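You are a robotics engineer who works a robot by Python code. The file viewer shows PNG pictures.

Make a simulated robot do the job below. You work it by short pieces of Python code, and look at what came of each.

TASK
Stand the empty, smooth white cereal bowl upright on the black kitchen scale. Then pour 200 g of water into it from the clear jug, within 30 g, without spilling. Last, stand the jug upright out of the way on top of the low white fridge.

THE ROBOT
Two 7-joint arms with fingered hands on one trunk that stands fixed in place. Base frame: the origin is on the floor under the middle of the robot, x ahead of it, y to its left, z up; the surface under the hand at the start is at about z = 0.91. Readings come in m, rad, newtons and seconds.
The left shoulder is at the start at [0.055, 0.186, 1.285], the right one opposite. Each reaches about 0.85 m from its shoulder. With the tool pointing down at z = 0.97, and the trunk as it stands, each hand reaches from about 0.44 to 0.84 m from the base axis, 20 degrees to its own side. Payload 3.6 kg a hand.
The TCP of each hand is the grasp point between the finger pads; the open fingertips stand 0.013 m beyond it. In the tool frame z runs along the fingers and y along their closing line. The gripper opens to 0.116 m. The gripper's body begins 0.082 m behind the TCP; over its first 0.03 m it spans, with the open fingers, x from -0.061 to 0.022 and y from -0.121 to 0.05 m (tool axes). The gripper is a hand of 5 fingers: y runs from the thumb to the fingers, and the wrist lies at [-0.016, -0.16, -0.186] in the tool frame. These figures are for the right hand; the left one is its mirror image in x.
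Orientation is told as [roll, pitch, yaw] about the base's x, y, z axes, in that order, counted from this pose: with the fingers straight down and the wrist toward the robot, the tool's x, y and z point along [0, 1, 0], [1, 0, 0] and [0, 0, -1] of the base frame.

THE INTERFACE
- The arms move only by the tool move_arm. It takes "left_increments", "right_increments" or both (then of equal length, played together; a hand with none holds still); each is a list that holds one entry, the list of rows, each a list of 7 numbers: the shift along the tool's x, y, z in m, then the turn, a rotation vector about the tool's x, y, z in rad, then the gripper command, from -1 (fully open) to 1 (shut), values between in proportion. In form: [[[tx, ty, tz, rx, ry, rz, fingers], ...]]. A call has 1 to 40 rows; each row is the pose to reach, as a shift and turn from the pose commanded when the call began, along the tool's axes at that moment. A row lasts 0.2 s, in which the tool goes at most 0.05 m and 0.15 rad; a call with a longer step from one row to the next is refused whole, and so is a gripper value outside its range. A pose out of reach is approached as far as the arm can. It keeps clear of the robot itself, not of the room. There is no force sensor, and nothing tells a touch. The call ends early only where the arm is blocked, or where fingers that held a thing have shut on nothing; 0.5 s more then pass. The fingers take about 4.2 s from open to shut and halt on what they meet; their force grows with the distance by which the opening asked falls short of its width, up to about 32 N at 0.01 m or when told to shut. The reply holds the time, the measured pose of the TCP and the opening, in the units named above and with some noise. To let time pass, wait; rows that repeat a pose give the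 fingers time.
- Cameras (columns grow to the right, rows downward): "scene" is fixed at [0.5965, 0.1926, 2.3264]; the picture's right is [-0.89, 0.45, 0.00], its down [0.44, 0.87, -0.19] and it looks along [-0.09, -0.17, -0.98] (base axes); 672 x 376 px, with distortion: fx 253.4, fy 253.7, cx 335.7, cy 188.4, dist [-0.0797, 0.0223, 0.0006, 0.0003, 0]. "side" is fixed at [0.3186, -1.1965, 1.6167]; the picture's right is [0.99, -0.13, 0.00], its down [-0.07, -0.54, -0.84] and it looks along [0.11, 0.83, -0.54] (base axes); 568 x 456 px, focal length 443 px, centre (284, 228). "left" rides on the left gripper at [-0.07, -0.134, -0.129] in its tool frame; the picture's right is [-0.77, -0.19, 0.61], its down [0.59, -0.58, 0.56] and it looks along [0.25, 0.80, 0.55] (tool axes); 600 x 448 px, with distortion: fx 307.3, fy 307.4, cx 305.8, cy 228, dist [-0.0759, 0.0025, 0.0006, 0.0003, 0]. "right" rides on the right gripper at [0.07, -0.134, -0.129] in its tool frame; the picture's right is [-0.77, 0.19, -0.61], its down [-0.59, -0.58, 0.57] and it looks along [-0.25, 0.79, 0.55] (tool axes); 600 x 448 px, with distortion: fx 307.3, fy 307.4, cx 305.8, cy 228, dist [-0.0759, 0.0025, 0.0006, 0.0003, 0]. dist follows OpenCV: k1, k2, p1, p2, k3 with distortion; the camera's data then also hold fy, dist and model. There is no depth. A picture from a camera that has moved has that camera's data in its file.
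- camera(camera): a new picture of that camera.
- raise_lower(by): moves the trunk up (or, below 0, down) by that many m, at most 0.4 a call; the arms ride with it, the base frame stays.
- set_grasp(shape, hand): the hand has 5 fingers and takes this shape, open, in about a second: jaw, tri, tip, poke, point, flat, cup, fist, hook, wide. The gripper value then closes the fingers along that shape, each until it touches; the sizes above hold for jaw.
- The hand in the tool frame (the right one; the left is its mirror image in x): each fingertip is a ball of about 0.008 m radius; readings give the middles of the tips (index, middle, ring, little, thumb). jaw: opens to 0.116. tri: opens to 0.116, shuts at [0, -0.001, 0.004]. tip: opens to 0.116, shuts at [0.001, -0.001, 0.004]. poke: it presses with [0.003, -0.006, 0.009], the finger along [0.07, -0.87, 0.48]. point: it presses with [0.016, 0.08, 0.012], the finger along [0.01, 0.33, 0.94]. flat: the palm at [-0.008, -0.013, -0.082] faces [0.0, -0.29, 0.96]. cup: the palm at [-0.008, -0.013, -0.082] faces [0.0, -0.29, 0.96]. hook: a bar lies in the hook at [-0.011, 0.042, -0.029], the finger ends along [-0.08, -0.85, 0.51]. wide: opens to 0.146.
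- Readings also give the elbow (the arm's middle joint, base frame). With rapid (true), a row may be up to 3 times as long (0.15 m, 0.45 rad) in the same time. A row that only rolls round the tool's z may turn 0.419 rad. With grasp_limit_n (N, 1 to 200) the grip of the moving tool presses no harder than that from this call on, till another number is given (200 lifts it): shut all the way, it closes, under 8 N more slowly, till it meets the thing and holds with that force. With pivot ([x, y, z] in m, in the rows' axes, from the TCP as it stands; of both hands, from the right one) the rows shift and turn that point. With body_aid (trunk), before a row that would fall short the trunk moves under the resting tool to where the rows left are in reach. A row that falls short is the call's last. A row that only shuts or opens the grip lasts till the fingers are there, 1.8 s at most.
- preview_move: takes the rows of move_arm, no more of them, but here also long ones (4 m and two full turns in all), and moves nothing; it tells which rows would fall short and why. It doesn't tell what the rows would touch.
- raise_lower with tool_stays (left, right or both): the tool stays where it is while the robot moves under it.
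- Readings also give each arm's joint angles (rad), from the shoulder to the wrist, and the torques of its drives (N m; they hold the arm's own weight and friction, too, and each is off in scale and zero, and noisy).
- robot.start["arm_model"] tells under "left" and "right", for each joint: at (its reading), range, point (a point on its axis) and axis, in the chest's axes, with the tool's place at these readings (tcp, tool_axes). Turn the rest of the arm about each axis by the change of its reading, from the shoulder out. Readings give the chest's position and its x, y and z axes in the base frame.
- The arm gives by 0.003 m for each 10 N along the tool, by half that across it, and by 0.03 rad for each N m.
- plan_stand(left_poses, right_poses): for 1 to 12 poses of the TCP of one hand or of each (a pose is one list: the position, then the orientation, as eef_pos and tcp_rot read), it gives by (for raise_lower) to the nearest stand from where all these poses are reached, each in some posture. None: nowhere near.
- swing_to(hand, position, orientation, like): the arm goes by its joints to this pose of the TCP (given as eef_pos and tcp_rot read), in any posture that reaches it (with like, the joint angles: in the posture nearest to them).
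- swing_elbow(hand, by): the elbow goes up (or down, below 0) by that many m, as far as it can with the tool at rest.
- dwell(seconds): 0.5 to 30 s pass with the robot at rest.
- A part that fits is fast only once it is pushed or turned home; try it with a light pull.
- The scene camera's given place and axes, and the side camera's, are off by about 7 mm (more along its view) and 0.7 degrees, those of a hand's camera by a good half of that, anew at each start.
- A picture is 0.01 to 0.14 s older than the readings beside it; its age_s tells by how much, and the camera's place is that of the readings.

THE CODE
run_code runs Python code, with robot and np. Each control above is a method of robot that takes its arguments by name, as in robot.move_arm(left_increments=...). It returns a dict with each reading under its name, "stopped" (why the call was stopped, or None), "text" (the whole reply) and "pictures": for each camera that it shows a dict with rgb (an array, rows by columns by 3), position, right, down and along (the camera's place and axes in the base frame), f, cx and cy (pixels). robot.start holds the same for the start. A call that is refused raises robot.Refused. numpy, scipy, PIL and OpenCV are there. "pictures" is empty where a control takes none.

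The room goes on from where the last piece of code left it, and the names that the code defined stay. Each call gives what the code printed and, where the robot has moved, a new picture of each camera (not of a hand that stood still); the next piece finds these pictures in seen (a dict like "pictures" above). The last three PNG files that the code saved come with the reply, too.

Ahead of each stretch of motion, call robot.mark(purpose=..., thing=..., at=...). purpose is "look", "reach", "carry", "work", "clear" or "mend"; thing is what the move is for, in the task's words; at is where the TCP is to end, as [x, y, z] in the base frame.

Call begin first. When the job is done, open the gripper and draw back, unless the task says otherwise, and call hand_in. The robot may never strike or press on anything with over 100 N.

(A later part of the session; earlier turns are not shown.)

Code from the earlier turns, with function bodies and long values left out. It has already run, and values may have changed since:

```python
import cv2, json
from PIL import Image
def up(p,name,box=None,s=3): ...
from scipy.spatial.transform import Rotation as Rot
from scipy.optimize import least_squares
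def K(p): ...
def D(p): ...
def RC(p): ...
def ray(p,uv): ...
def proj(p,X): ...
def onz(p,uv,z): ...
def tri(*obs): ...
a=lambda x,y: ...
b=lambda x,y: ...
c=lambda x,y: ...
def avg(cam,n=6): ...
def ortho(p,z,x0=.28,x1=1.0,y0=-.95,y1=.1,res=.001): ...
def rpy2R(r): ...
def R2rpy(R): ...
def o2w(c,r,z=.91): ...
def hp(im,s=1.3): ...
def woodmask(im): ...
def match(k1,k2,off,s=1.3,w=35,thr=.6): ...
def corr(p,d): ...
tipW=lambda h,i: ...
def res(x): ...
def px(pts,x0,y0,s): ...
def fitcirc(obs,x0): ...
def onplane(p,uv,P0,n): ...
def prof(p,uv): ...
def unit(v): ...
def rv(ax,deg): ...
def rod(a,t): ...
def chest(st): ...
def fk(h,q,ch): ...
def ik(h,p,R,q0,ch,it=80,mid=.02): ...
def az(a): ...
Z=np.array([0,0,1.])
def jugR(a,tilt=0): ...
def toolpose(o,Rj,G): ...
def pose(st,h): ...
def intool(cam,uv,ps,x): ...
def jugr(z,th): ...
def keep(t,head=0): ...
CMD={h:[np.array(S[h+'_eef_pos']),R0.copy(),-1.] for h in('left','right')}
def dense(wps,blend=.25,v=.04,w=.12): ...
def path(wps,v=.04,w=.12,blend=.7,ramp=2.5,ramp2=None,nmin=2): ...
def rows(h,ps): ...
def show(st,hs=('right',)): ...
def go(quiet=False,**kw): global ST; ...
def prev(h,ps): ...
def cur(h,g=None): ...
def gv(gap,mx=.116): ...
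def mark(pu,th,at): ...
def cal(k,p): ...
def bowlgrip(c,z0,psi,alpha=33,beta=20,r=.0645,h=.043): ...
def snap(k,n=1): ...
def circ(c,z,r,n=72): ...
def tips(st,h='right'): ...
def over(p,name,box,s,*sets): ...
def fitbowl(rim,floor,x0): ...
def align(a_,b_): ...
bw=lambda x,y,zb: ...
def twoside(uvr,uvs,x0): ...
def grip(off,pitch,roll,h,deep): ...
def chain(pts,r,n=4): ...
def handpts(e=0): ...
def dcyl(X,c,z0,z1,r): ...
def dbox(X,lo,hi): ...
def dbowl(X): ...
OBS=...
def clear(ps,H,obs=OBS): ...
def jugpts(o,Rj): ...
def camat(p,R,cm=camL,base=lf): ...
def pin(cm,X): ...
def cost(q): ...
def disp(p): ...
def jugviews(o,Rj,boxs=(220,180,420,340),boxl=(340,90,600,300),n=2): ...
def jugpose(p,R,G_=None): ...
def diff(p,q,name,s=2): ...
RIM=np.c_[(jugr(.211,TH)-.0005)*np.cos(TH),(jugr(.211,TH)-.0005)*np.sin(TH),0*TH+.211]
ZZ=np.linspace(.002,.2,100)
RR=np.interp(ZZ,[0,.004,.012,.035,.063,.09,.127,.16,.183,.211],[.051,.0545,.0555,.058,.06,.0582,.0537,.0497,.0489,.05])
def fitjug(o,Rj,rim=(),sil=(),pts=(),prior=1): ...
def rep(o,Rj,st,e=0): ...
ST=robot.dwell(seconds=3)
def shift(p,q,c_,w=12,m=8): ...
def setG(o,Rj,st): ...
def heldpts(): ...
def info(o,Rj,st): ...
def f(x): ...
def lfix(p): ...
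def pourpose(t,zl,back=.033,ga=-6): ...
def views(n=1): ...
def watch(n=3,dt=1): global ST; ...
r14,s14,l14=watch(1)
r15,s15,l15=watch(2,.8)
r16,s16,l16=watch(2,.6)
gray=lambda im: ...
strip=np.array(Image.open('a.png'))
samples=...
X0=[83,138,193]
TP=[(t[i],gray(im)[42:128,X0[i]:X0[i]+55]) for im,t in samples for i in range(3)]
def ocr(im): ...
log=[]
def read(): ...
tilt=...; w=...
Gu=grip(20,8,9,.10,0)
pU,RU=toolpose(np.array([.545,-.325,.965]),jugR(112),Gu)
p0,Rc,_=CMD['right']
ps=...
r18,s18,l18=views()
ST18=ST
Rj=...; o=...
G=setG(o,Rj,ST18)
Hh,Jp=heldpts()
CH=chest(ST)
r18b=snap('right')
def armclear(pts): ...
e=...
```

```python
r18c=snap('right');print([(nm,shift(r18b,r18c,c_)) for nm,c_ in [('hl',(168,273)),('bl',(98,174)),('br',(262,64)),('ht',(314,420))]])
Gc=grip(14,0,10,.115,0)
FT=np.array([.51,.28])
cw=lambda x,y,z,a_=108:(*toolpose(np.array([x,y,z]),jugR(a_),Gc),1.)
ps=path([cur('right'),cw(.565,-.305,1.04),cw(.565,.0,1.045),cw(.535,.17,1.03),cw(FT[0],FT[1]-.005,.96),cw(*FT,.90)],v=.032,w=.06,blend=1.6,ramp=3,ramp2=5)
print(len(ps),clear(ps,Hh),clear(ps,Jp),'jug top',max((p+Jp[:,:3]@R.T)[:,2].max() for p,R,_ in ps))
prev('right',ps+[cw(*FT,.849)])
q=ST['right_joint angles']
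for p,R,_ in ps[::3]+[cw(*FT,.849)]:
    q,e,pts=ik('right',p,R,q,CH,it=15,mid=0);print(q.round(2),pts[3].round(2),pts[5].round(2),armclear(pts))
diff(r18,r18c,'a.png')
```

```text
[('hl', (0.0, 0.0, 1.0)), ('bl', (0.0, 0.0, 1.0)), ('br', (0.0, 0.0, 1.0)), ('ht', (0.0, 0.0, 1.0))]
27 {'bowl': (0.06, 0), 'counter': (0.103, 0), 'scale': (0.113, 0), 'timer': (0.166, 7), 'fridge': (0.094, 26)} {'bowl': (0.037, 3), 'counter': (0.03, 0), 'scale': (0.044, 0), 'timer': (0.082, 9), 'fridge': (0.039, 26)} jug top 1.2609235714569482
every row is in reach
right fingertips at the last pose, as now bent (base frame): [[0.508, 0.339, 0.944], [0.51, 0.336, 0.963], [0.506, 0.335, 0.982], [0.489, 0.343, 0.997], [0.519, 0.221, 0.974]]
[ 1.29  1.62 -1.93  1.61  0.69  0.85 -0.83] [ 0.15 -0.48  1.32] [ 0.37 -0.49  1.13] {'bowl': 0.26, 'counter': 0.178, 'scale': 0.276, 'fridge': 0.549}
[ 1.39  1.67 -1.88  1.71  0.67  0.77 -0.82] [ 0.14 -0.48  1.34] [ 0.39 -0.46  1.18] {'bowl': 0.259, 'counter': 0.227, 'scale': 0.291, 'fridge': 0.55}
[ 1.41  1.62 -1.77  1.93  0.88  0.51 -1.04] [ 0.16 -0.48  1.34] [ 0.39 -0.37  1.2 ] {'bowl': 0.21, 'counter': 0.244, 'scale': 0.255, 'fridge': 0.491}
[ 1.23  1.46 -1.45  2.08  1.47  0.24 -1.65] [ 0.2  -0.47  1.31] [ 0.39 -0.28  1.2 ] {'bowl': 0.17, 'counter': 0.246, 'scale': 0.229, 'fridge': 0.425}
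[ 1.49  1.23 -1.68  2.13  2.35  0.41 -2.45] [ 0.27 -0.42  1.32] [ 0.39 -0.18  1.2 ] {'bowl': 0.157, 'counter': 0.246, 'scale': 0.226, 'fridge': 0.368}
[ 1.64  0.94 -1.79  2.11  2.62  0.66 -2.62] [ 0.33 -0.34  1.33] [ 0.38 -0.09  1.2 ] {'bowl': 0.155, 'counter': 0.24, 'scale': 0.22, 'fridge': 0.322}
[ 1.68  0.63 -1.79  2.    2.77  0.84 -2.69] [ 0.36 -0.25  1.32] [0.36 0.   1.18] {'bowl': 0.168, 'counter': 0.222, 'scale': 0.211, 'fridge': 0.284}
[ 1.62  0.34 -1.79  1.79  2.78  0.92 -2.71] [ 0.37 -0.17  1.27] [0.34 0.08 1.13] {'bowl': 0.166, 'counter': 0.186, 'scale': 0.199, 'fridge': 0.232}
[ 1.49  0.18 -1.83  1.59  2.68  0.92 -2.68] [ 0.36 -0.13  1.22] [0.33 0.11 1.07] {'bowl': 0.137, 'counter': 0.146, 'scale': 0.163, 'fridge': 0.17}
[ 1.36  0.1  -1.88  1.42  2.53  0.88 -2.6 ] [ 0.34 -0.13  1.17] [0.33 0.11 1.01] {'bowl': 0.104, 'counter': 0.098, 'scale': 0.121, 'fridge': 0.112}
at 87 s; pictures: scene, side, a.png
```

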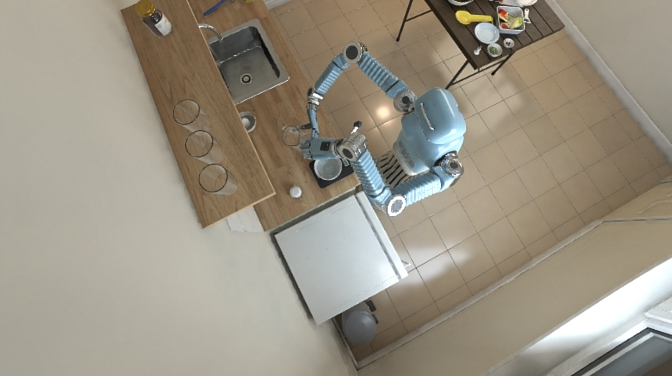

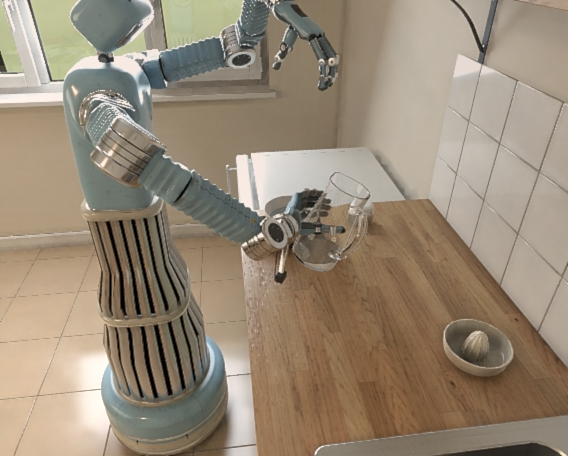

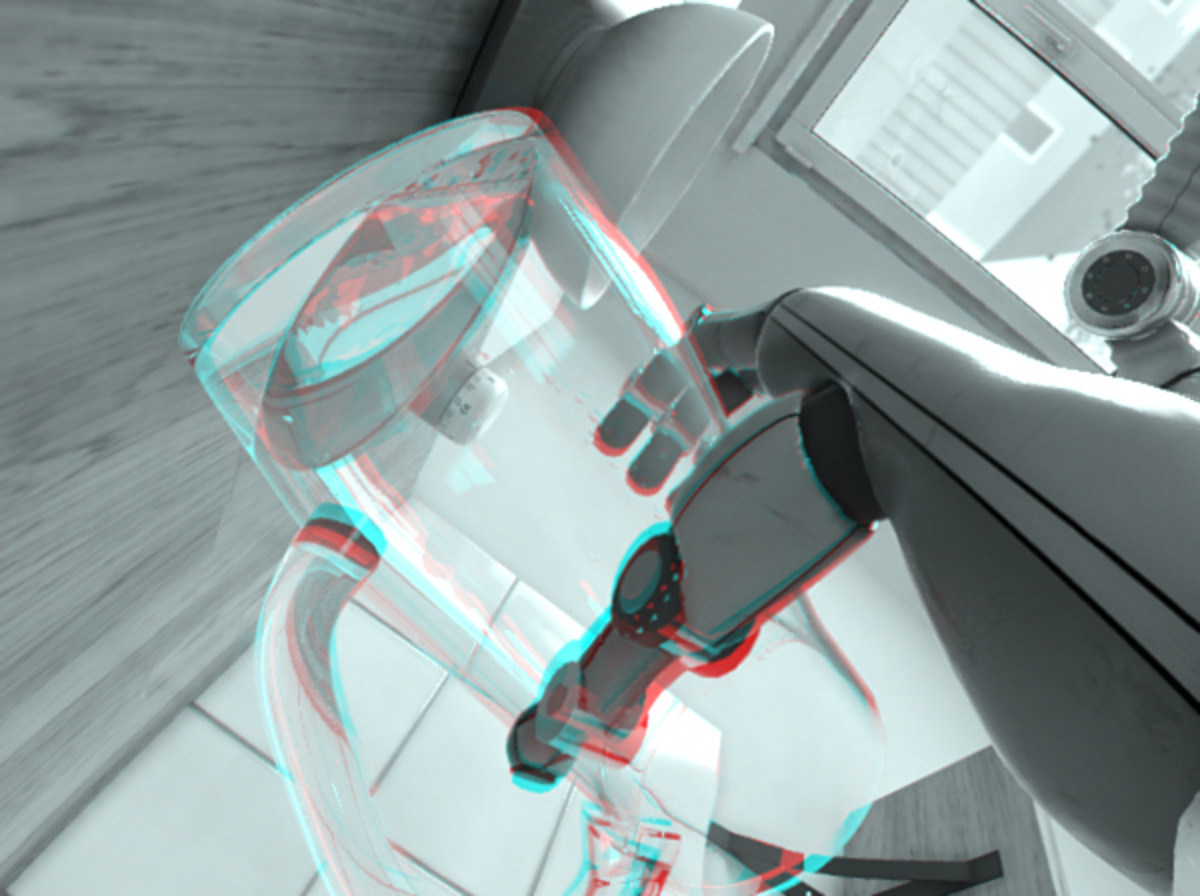

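```python
ps=path([cur('right'),cw(.565,-.305,1.042,113),cw(.565,.0,1.045,113),cw(.535,.17,1.03,112),cw(FT[0],FT[1]-.005,.96,111),cw(*FT,.90,110)],v=.03,w=.06,blend=1.6,ramp=3,ramp2=5)
print(len(ps),clear(ps,np.r_[Hh,Jp]))
mark('carry','clear jug',cw(*FT,.849)[0])
go(right=ps)
ST=robot.dwell(seconds=1);ST19=ST
r19,s19,c19=snap('right'),snap('side'),snap('scene')
J=jugpts(*jugpose(*pose(ST,'right')))
over(r19,'a.png',(0,0,600,448),2,*J);over(s19,'b.png',(200,90,350,230),7,*J);over(c19,'c.png',(300,170,420,290),8,*J)
```

```text
29 {'bowl': (0.04, 3), 'counter': (0.029, 0), 'scale': (0.044, 0), 'timer': (0.082, 10), 'fridge': (0.039, 28)}
t 94.5 stopped None chest [0.0147, 0.0009, 1.2667]
right [0.5097 0.2823 1.0153] err [-0.0003  0.0023  0.0003] [-0.24 -0.21  0.12] gap 0.0988 
 q [1.555, 0.159, -1.923, 1.569, 2.639, 0.915, -2.546] tau [18.43, 4.87, 11.28, -0.85, -2.41, 2.64, -0.1] elbow [0.3583, -0.1233, 1.2321] 
 tips [[0.0088, 0.0649, 0.0011], [-0.0101, 0.0578, 0.0035], [-0.0276, 0.0535, -0.0003], [-0.0436, 0.0573, -0.015], [0.0023, -0.0651, 0.0028]]
at 95 s; pictures: scene, right, side, a.png, b.png, c.png
```

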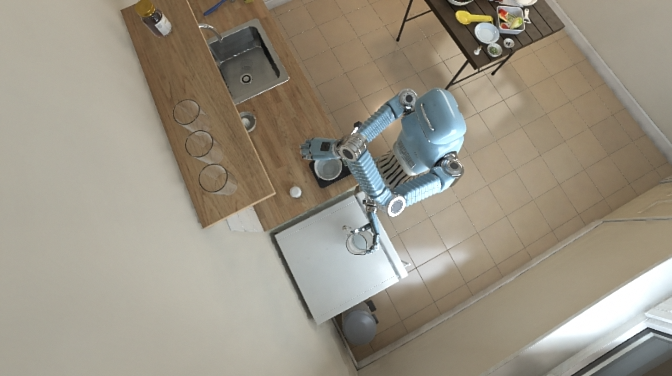

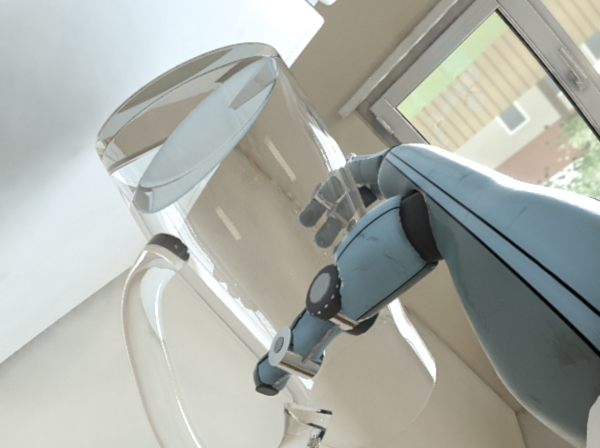

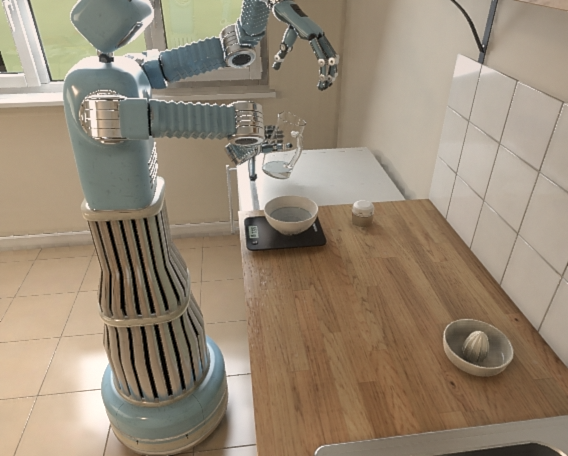

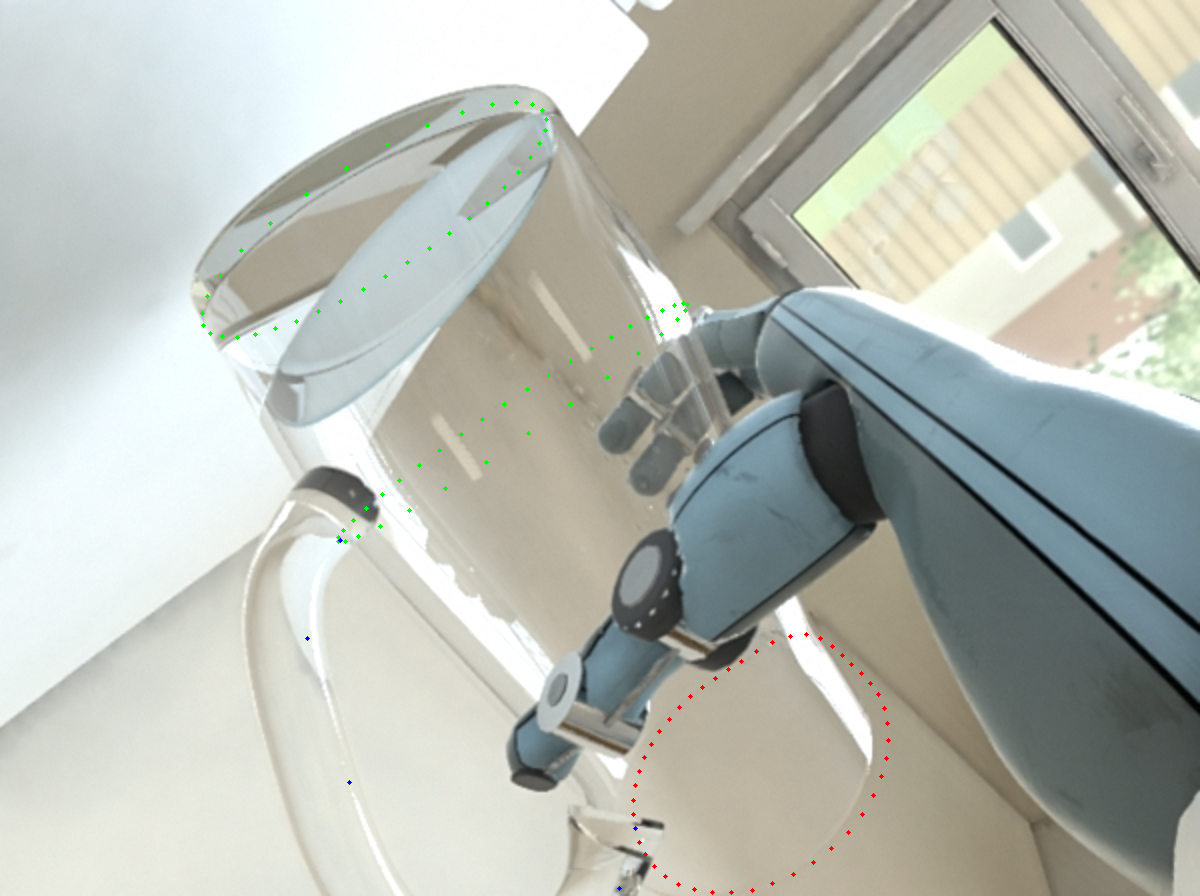

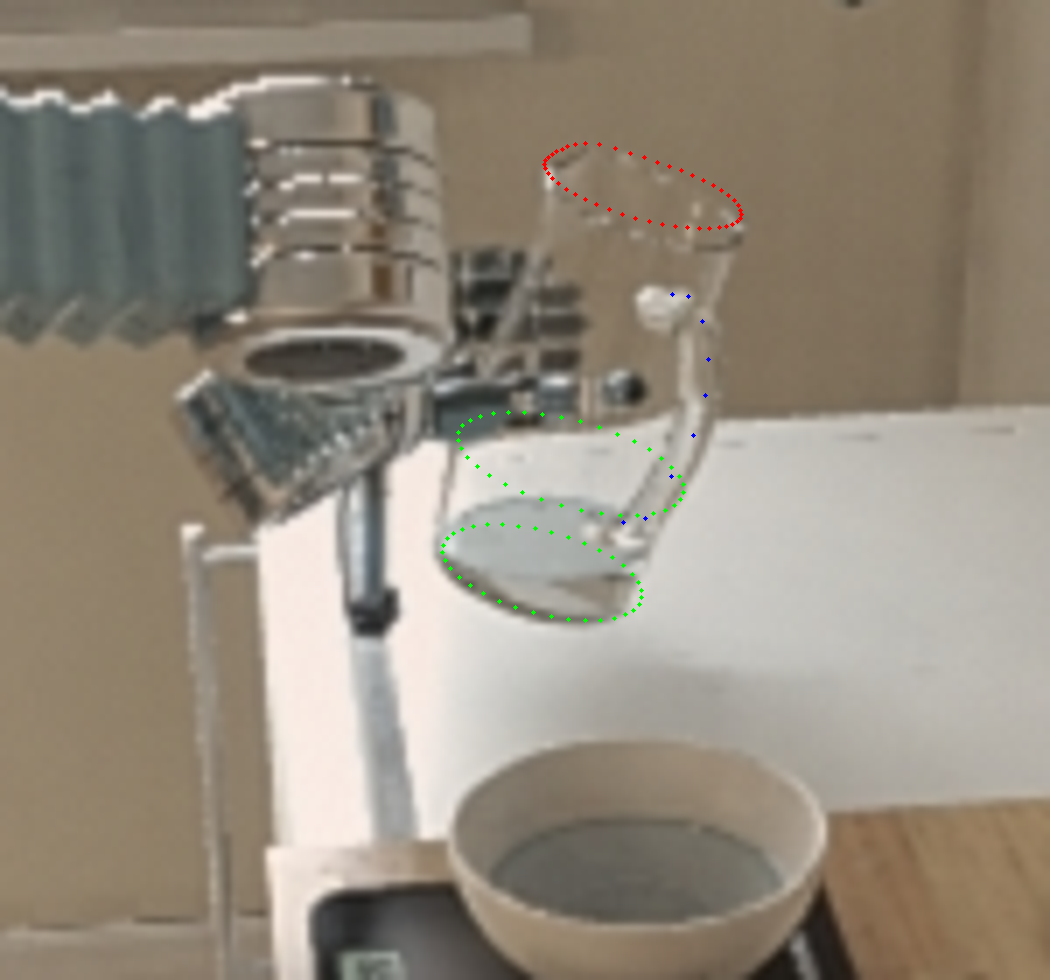

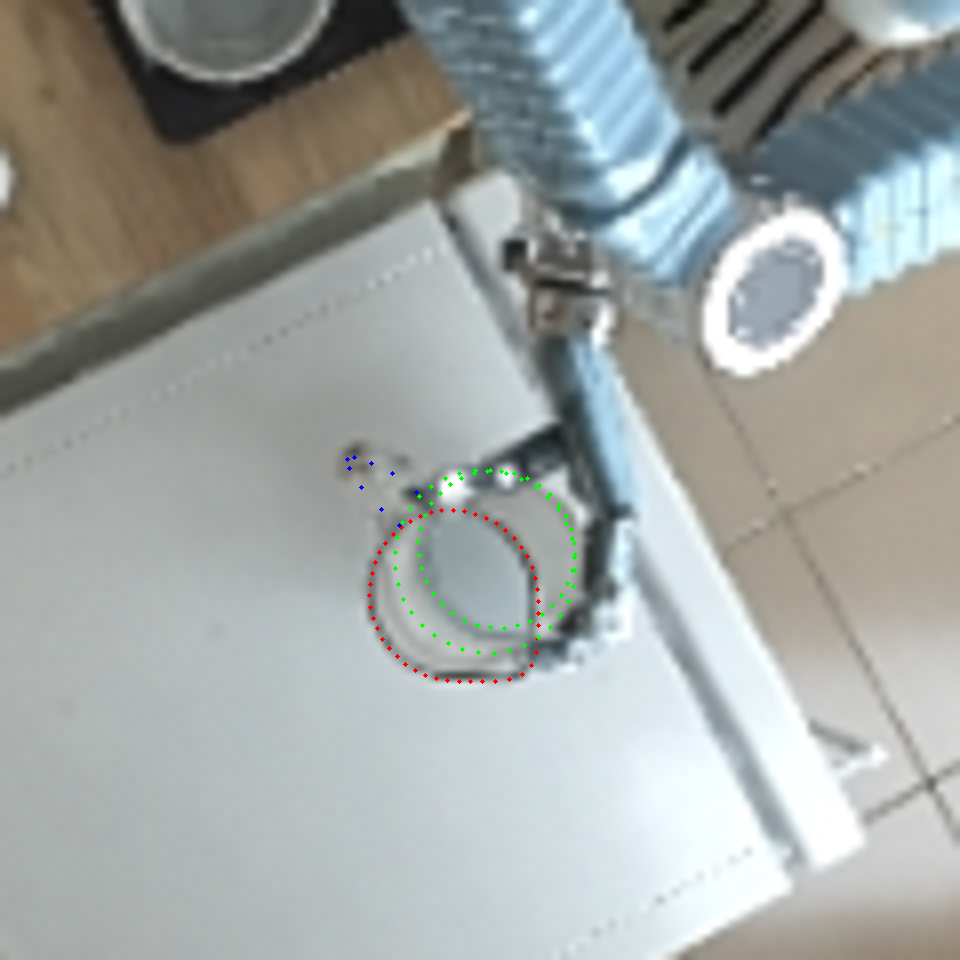

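```python
o,Rj,e=fitjug(*jugpose(*pose(ST19,'right')),rim=[(c19,px([(370,590),(395,530),(455,509),(505,530),(535,585),(538,640),(520,674),(450,677),(392,650)],300,170,8),.6),(s19,px([(548,175),(575,155),(660,172),(742,232),(710,247),(635,232)],200,90,7),.5),(r19,px([(873,760),(860,805),(820,855),(755,888)],0,0,2),.7)],
  sil=[(r19,px([(192,288),(225,228),(310,160),(410,108),(490,86),(535,92),(575,135),(635,228),(690,310),(215,345),(255,415),(295,478),(420,620),(520,712)],0,0,2),1),
       (s19,px([(437,545),(450,470),(500,345),(530,280),(640,590),(570,626),(490,604),(730,265)],200,90,7),.5)],prior=.3);rep(o,Rj,ST19,e);info(o,Rj,ST19)
r19b=snap('right');print([(nm,shift(r19,r19b,c_)) for nm,c_ in [('hl',(168,247)),('bl',(105,160)),('br',(270,55)),('ht',(308,420))]])
G=setG(o,Rj,ST19);Hh,Jp=heldpts();CH=chest(ST)
Rup=align(Rj[:,2],Z)@Rj
FT=np.array([.515,.283])
pF,RF=toolpose(np.r_[FT,.849],Rup,G);print(pF,clear([(pF,RF,1)],Hh),pF+RF@[.074,-.142,-.135])
q,e,pts=ik('right',pF,RF,ST['right_joint angles'],CH,it=15,mid=0);print(q,pts[3],pts[5],armclear(pts))
print('fridge corner',tri((r19,px([650,41],0,0,2)),(c19,px([795,882],300,170,8)),(s18,px([125,78],230,140,6))))
over(r19b,'a.png',(0,0,600,448),2,*jugpts(o,Rj))
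```

```text
rms 0.0267 mid in tool [ 0.0594  0.0328 -0.0056] axis lean y,z deg [-63.8  -8.7] spout off -45.7 | base [0.5092 0.3917 0.8899] tilt 55.4 lip [0.5131 0.2501 1.0574]
tips in jug: r-wall [ 0.002   0.0174  0.0333  0.0507 -0.0194] az [ 14.5841  12.737   15.237   24.2482 -42.8203] z [0.1007 0.1145 0.1263 0.1302 0.2161]
thumb MCP, meta, IP, idx PIP, prox, palm: dist [-0.0219 -0.0008 -0.0438  0.0149  0.0236  0.0232]
gravity az in jug -165.40338842229954 axis az -94.56056442635331
[('hl', (0.0, 0.0, 1.0)), ('bl', (0.0, 0.0, 1.0)), ('br', (0.0, 0.0, 1.0)), ('ht', (0.0, 0.0, 1.0))]
[0.5276 0.3236 1.0103] {'bowl': (0.28, 0), 'counter': (0.268, 0), 'scale': (0.303, 0), 'timer': (0.378, 0), 'fridge': (0.093, 0)} [0.4127 0.1934 1.1273]
[ 2.4837 -0.3814 -2.5456  1.0161  2.8423 -0.2362 -1.6591] [0.1983 0.0733 1.4054] [0.3814 0.2517 1.2696] {'bowl': 0.386, 'counter': 0.393, 'scale': 0.417, 'fridge': 0.374}
fridge corner (array([0.4028, 0.5858, 0.8468]), [array([ 2. , -0.9]), array([-0.3,  0.2]), array([0.1, 0.3])])
at 95 s; pictures: a.png
```

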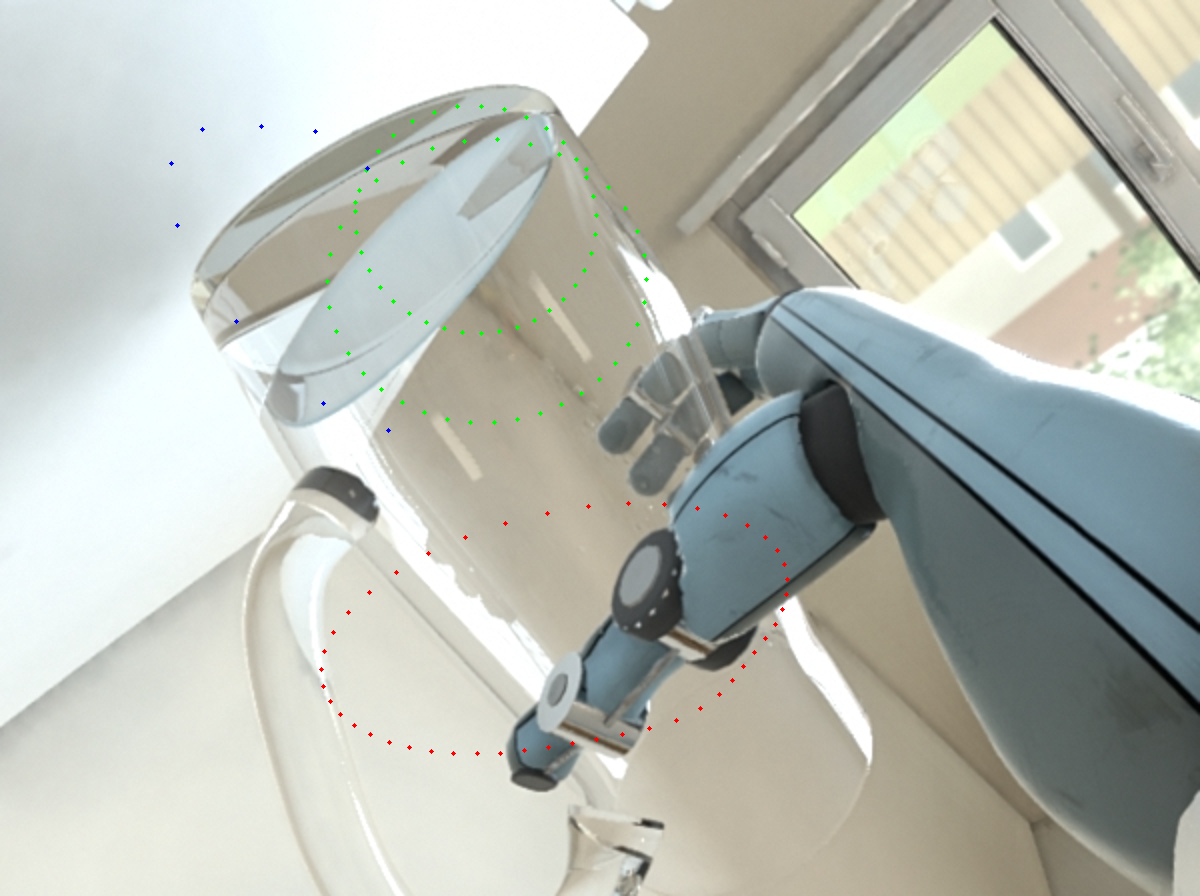

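```python
def fitjug(o,Rj,rim=(),sil=(),prior=.3):
    def f(x):
        R=Rot.from_rotvec(x[3:]).as_matrix()@Rj;oo=o+Rj[:,2]*.11+x[:3]-R[:,2]*.11;r=[]
        for p,uv,wt in rim:
            W=oo+RIM@R.T-p['position']
            for d in ray(p,uv):
                E=W-np.outer(W@d,d);i=np.argmin((E**2).sum(1));t=unit(E[(i+1)%360]-E[(i-1)%360]);r.append(wt*np.cross(t,E[i])@d)
        for p,uv,wt in sil:
            c0=R.T@(p['position']-oo);t=np.linalg.norm(p['position']-o)+np.linspace(-.2,.2,1000)
            for d in ray(p,uv)@R:
                X=c0+t[:,None]*d;rr=np.hypot(X[:,0],X[:,1])-np.interp(X[:,2],ZZ,RR)+.003;dz=.003-X[:,2]
                r.append(wt*((np.hypot(np.maximum(rr,0),np.maximum(dz,0))+np.minimum(np.maximum(rr,dz),0)).min()-.003))
        return np.r_[r,x[:3]*.02*prior,x[3:]*.002*prior]
    s=least_squares(f,np.zeros(6),x_scale=[.001]*3+[.01]*3,jac='3-point');x=s.x
    R=Rot.from_rotvec(x[3:]).as_matrix()@Rj
    return o+Rj[:,2]*.11+x[:3]-R[:,2]*.11,R,np.sqrt((s.fun**2).mean())
o,Rj,e=fitjug(*jugpose(*pose(ST19,'right'),grip(12,-14,11,.12,0)),rim=[(c19,px([(370,590),(395,530),(455,509),(505,530),(535,585),(538,640),(520,674),(450,677),(392,650)],300,170,8),.6),(s19,px([(548,175),(575,155),(660,172),(742,232),(710,247),(635,232)],200,90,7),.5),(r19,px([(873,760),(860,805),(820,855),(755,888)],0,0,2),.7)],
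  sil=[(r19,px([(192,288),(225,228),(310,160),(410,108),(490,86),(535,92),(575,135),(635,228),(690,310),(215,345),(255,415),(295,478),(420,620),(520,712)],0,0,2),1),
       (s19,px([(437,545),(450,470),(500,345),(530,280),(640,590),(570,626),(490,604),(730,265)],200,90,7),.5)]);rep(o,Rj,ST19,e);info(o,Rj,ST19)
G=setG(o,Rj,ST19);Hh,Jp=heldpts()
Rup=align(Rj[:,2],Z)@Rj
pF,RF=toolpose(np.r_[FT,.849],Rup,G);print(pF,clear([(pF,RF,1)],Hh),pF+RF@[.074,-.142,-.135])
q,e,pts=ik('right',pF,RF,ST['right_joint angles'],CH,it=15,mid=0);print(q,pts[3],pts[5],armclear(pts))
over(r19b,'a.png',(0,0,600,448),2,*jugpts(o,Rj))
```

```text
rms 0.0009 mid in tool [ 0.0155  0.0007 -0.0018] axis lean y,z deg [-11.9  15.2] spout off 13.4 | base [0.4801 0.2806 0.8958] tilt 15.1 lip [0.5157 0.3353 1.1052]
tips in jug: r-wall [0.0059 0.0048 0.007  0.0213 0.0058] az [-18.2561 -15.2509  -7.2503   6.6099 165.8085] z [0.1023 0.1213 0.1384 0.1486 0.1368]
thumb MCP, meta, IP, idx PIP, prox, palm: dist [0.0146 0.0157 0.0137 0.0129 0.0157 0.0171]
gravity az in jug -111.49731854508447 axis az -1.7531240936926973
[0.5124 0.2854 0.9723] {'bowl': (0.162, 0), 'counter': (0.068, 0), 'scale': (0.123, 0), 'timer': (0.301, 0), 'fridge': (0.024, 0)} [0.4111 0.1185 0.8966]
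[ 1.385   0.0154 -2.0415  1.2923  2.3588  1.0302 -2.5505] [ 0.3346 -0.0989  1.17  ] [0.3377 0.112  0.9718] {'bowl': 0.104, 'counter': 0.075, 'scale': 0.107, 'fridge': 0.076}
at 95 s; pictures: a.png
```

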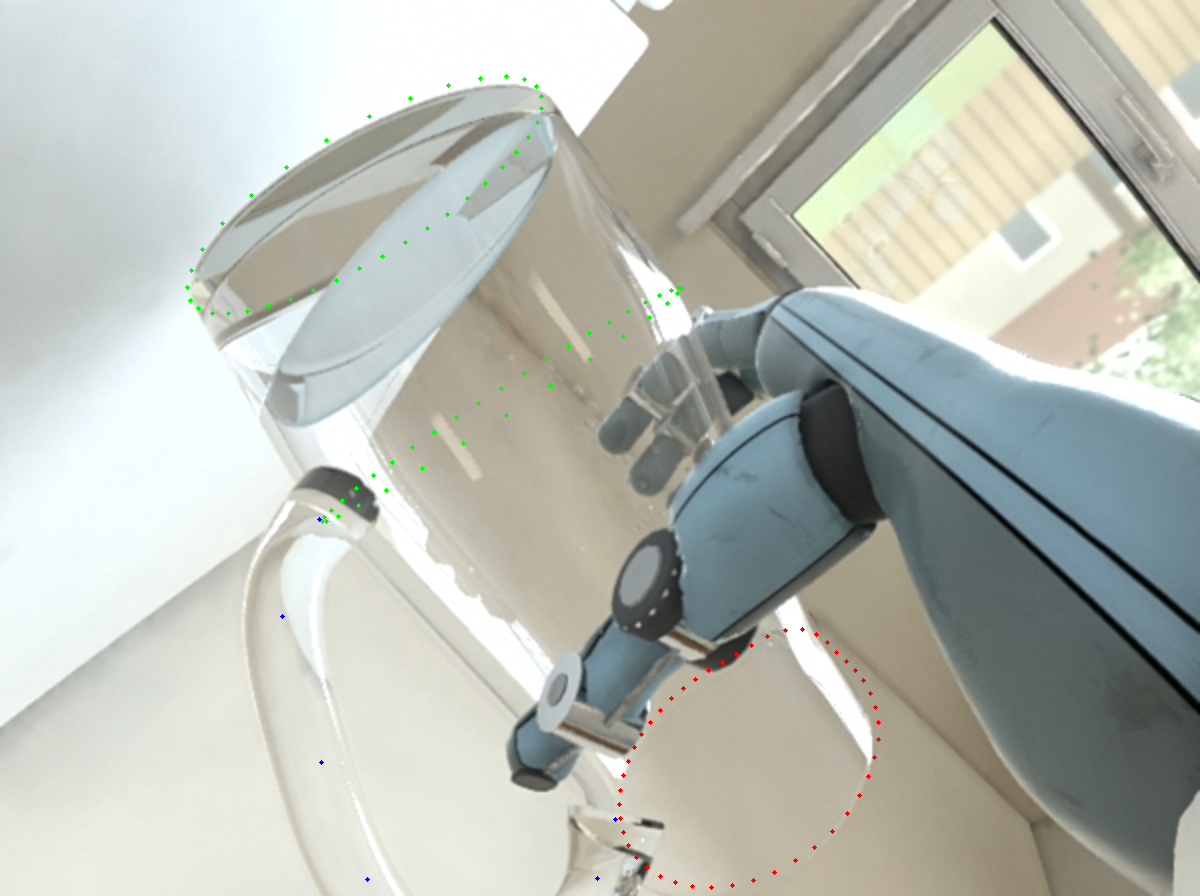

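```python
mark('carry','clear jug',pF)
ps=path([cur('right'),(pF+Z*.014,RF,1),(pF-Z*.002,RF,1)],v=.006,w=.05,blend=1,ramp=2.5,ramp2=4)
print(len(ps),clear(ps,Hh)['fridge'],clear(ps[:-4],Jp)['fridge'])
go(right=ps);ST20=ST
r20,s20=snap('right'),snap('side')
J=jugpts(*jugpose(*pose(ST,'right')))
over(r20,'a.png',(0,0,600,448),2,*J);over(s20,'b.png',(200,90,350,230),7,J[0])
```

```text
12 (0.022, 11) (0.008, 7)
t 98.3 stopped None chest [0.0145, -0.0005, 1.2664]
right [0.5111 0.2866 0.9733] err [-0.0013  0.0012  0.003 ] [-0.55  0.06  0.08] gap 0.0978 
 q [1.396, 0.014, -2.042, 1.304, 2.379, 1.03, -2.564] tau [13.06, 2.37, 6.84, -0.9, -0.75, 1.77, 0.29] elbow [0.3379, -0.1004, 1.1729] 
 tips [[0.009, 0.0623, 0.0019], [-0.0092, 0.0558, 0.0036], [-0.0269, 0.0522, 0.0005], [-0.0436, 0.0573, -0.015], [0.0004, -0.0584, 0.0045]]
at 98 s; pictures: scene, right, side, a.png, b.png
```

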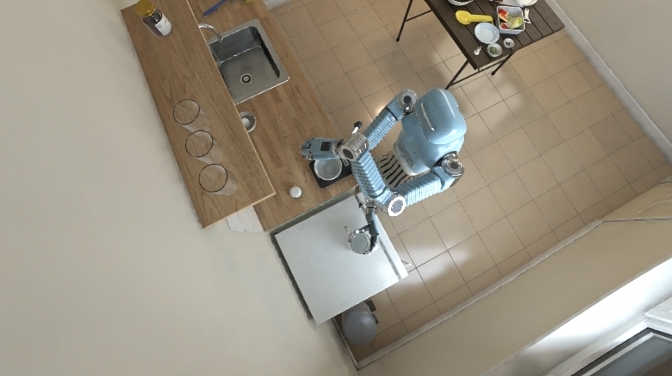

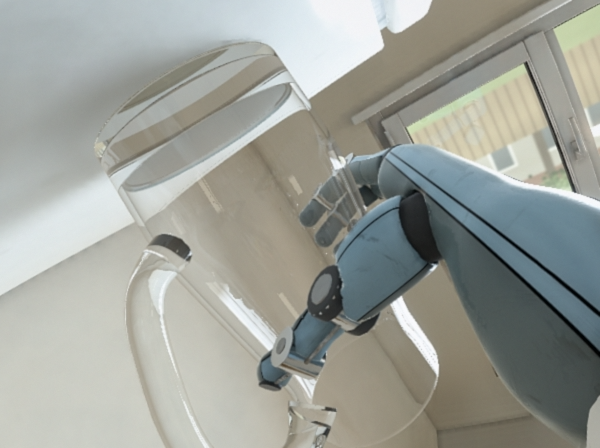

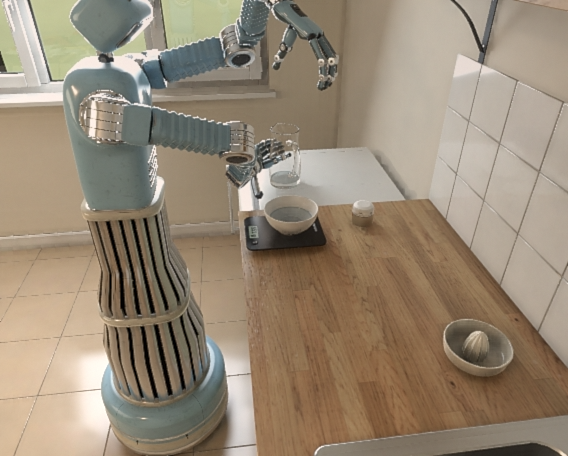

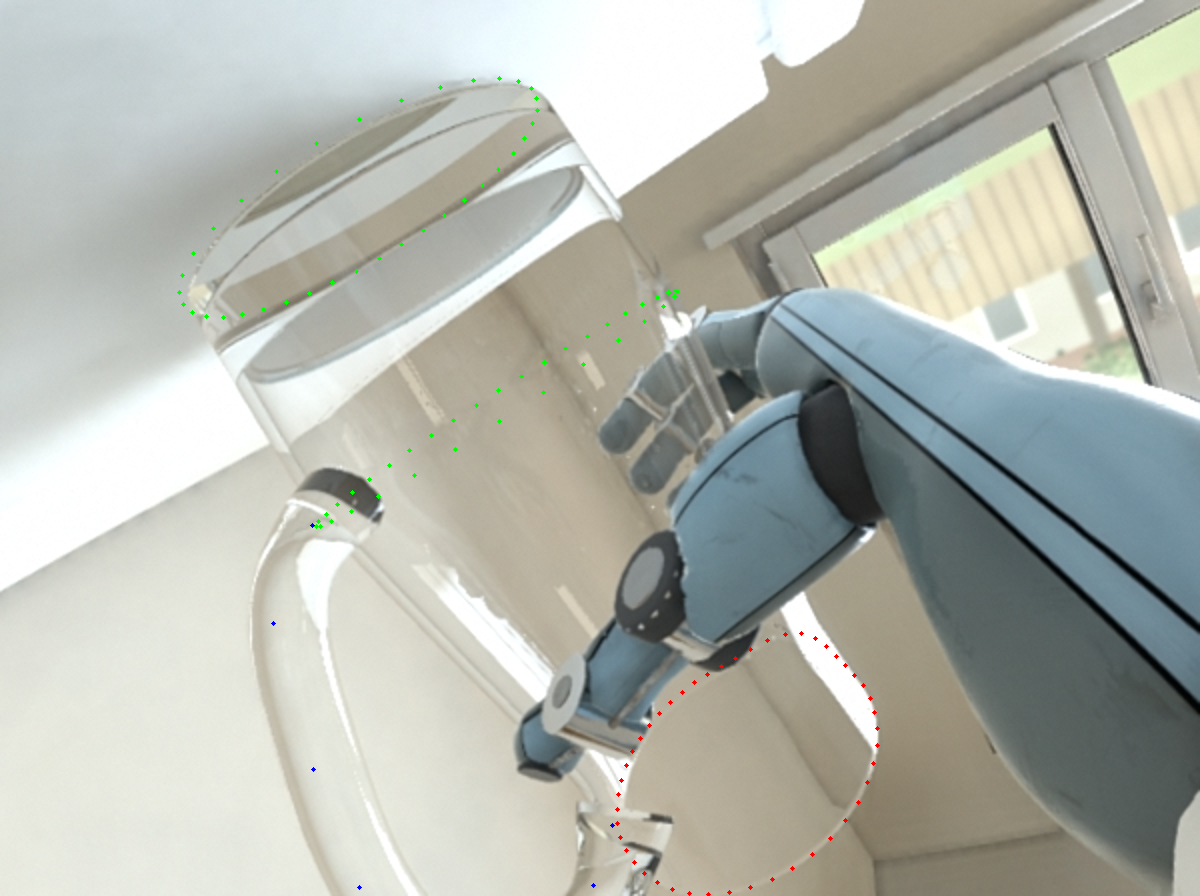

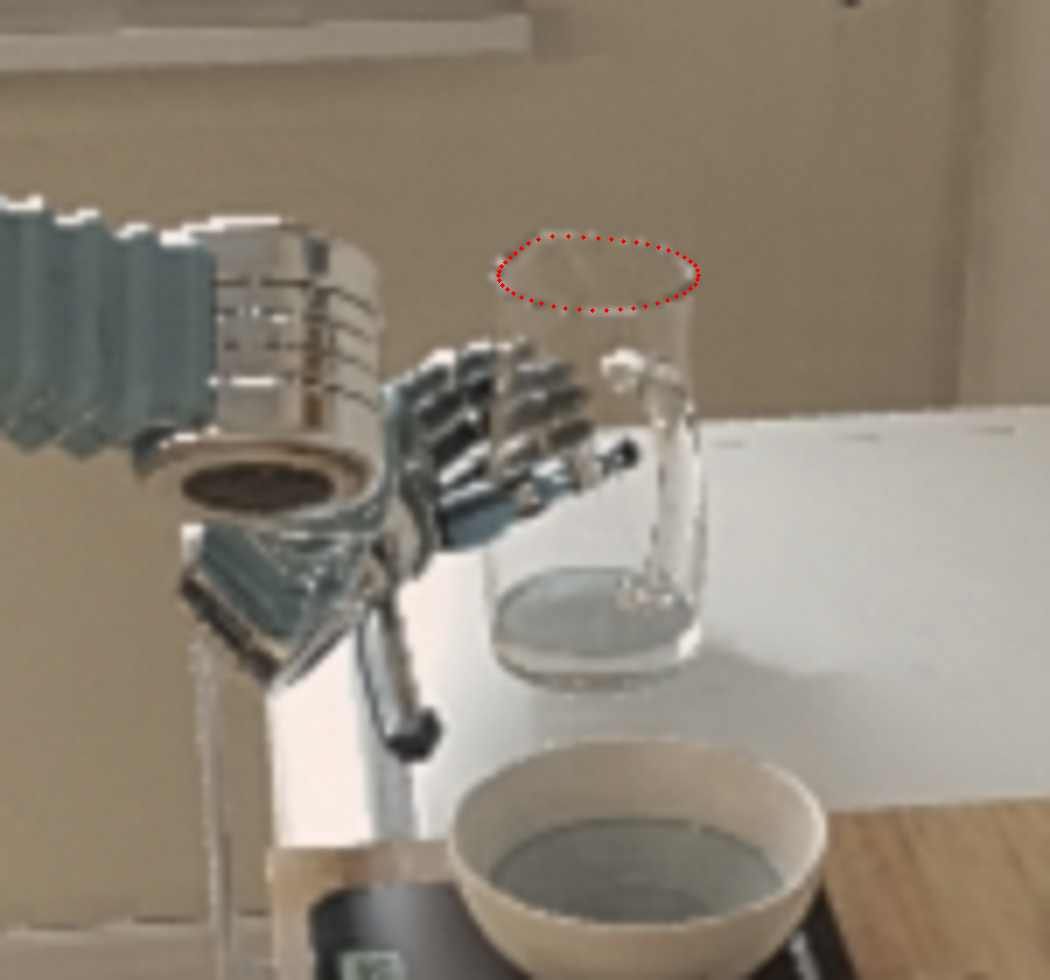

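```python
p0,Rc,_=CMD['right'];bk=-unit(Rc[:,2]*[1,1,0])
pE=p0+bk*.115+Z*.045
ps=path([(p0,Rc,-1),(p0+bk*.06+Z*.012,Rc,-1),(pE,Rc,-1)],v=.02,ramp=3,ramp2=3)
oF=jugpose(*pose(ST,'right'))[0]
dj=lambda X:np.linalg.norm(X[:,:2]-oF[:2],axis=1)-np.interp(X[:,2]-.85,ZZ,RR)
print([clear([x],handpts(.014),{'jug':dj})['jug'][0] for x in ps],clear(ps,handpts(.014)))
txt=robot.preview_move(right_increments=rows('right',ps))['text'];print(txt);assert 'every row is in reach' in txt
mark('clear','clear jug',pE)
go(right=[(p0,Rc,-1.)])
assert ST['right_finger_gap']>.13
go(right=ps)
ST=robot.dwell(seconds=1.5)
l21=snap('left',2);s21=snap('side',2);c21=snap('scene',2)
up(l21,'a.png',(320,130,600,448),4);up(s21,'b.png',(200,90,568,456),3);over(c21,'c.png',(260,130,420,330),5,circ(oF,1.06,.05))
```

```text
[0.002, 0.008, 0.013, 0.02, 0.03, 0.041, 0.053, 0.065, 0.071, 0.072] {'bowl': (0.163, 0), 'counter': (0.067, 1), 'scale': (0.123, 1), 'timer': (0.302, 0), 'fridge': (0.022, 0)}
every row is in reach
right fingertips at the last pose, as now bent (base frame): [[0.399, 0.332, 0.994], [0.396, 0.33, 1.014], [0.387, 0.329, 1.03], [0.367, 0.335, 1.041], [0.405, 0.217, 1.029]]
t 100.2 stopped None chest [0.0145, -0.0009, 1.2664]
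right [0.5109 0.2859 0.9713] err [-0.0015  0.0005  0.001 ] [-0.02 -0.25 -0.07] gap 0.1458 
 q [1.386, 0.009, -2.047, 1.288, 2.361, 1.033, -2.55] tau [12.9, 1.22, 6.55, -0.49, -0.92, 1.31, 0.28] elbow [0.3333, -0.0969, 1.1689] 
 tips [[0.0088, 0.0799, -0.0052], [-0.0101, 0.0808, -0.005], [-0.027, 0.0824, -0.0095], [-0.0439, 0.0754, -0.0305], [-0.0002, -0.0799, -0.0034]]
t 102.7 stopped None chest [0.014, 0.0004, 1.2657]
right [0.3964 0.2738 1.0162] err [-0.0018  0.0012  0.0009] [-0.02 -0.25 -0.07] gap 0.1458 
 q [1.438, 0.04, -2.009, 1.773, 2.513, 1.353, -2.875] tau [10.54, 1.22, 6.89, 0.93, -1.49, 0.85, 0.29] elbow [0.3416, -0.1043, 1.1885] 
 tips [[0.0088, 0.0799, -0.0052], [-0.0101, 0.0808, -0.005], [-0.027, 0.0824, -0.0095], [-0.0439, 0.0754, -0.0305], [-0.0002, -0.0799, -0.0034]]
at 104 s; pictures: scene, right, side, a.png, b.png, c.png
```

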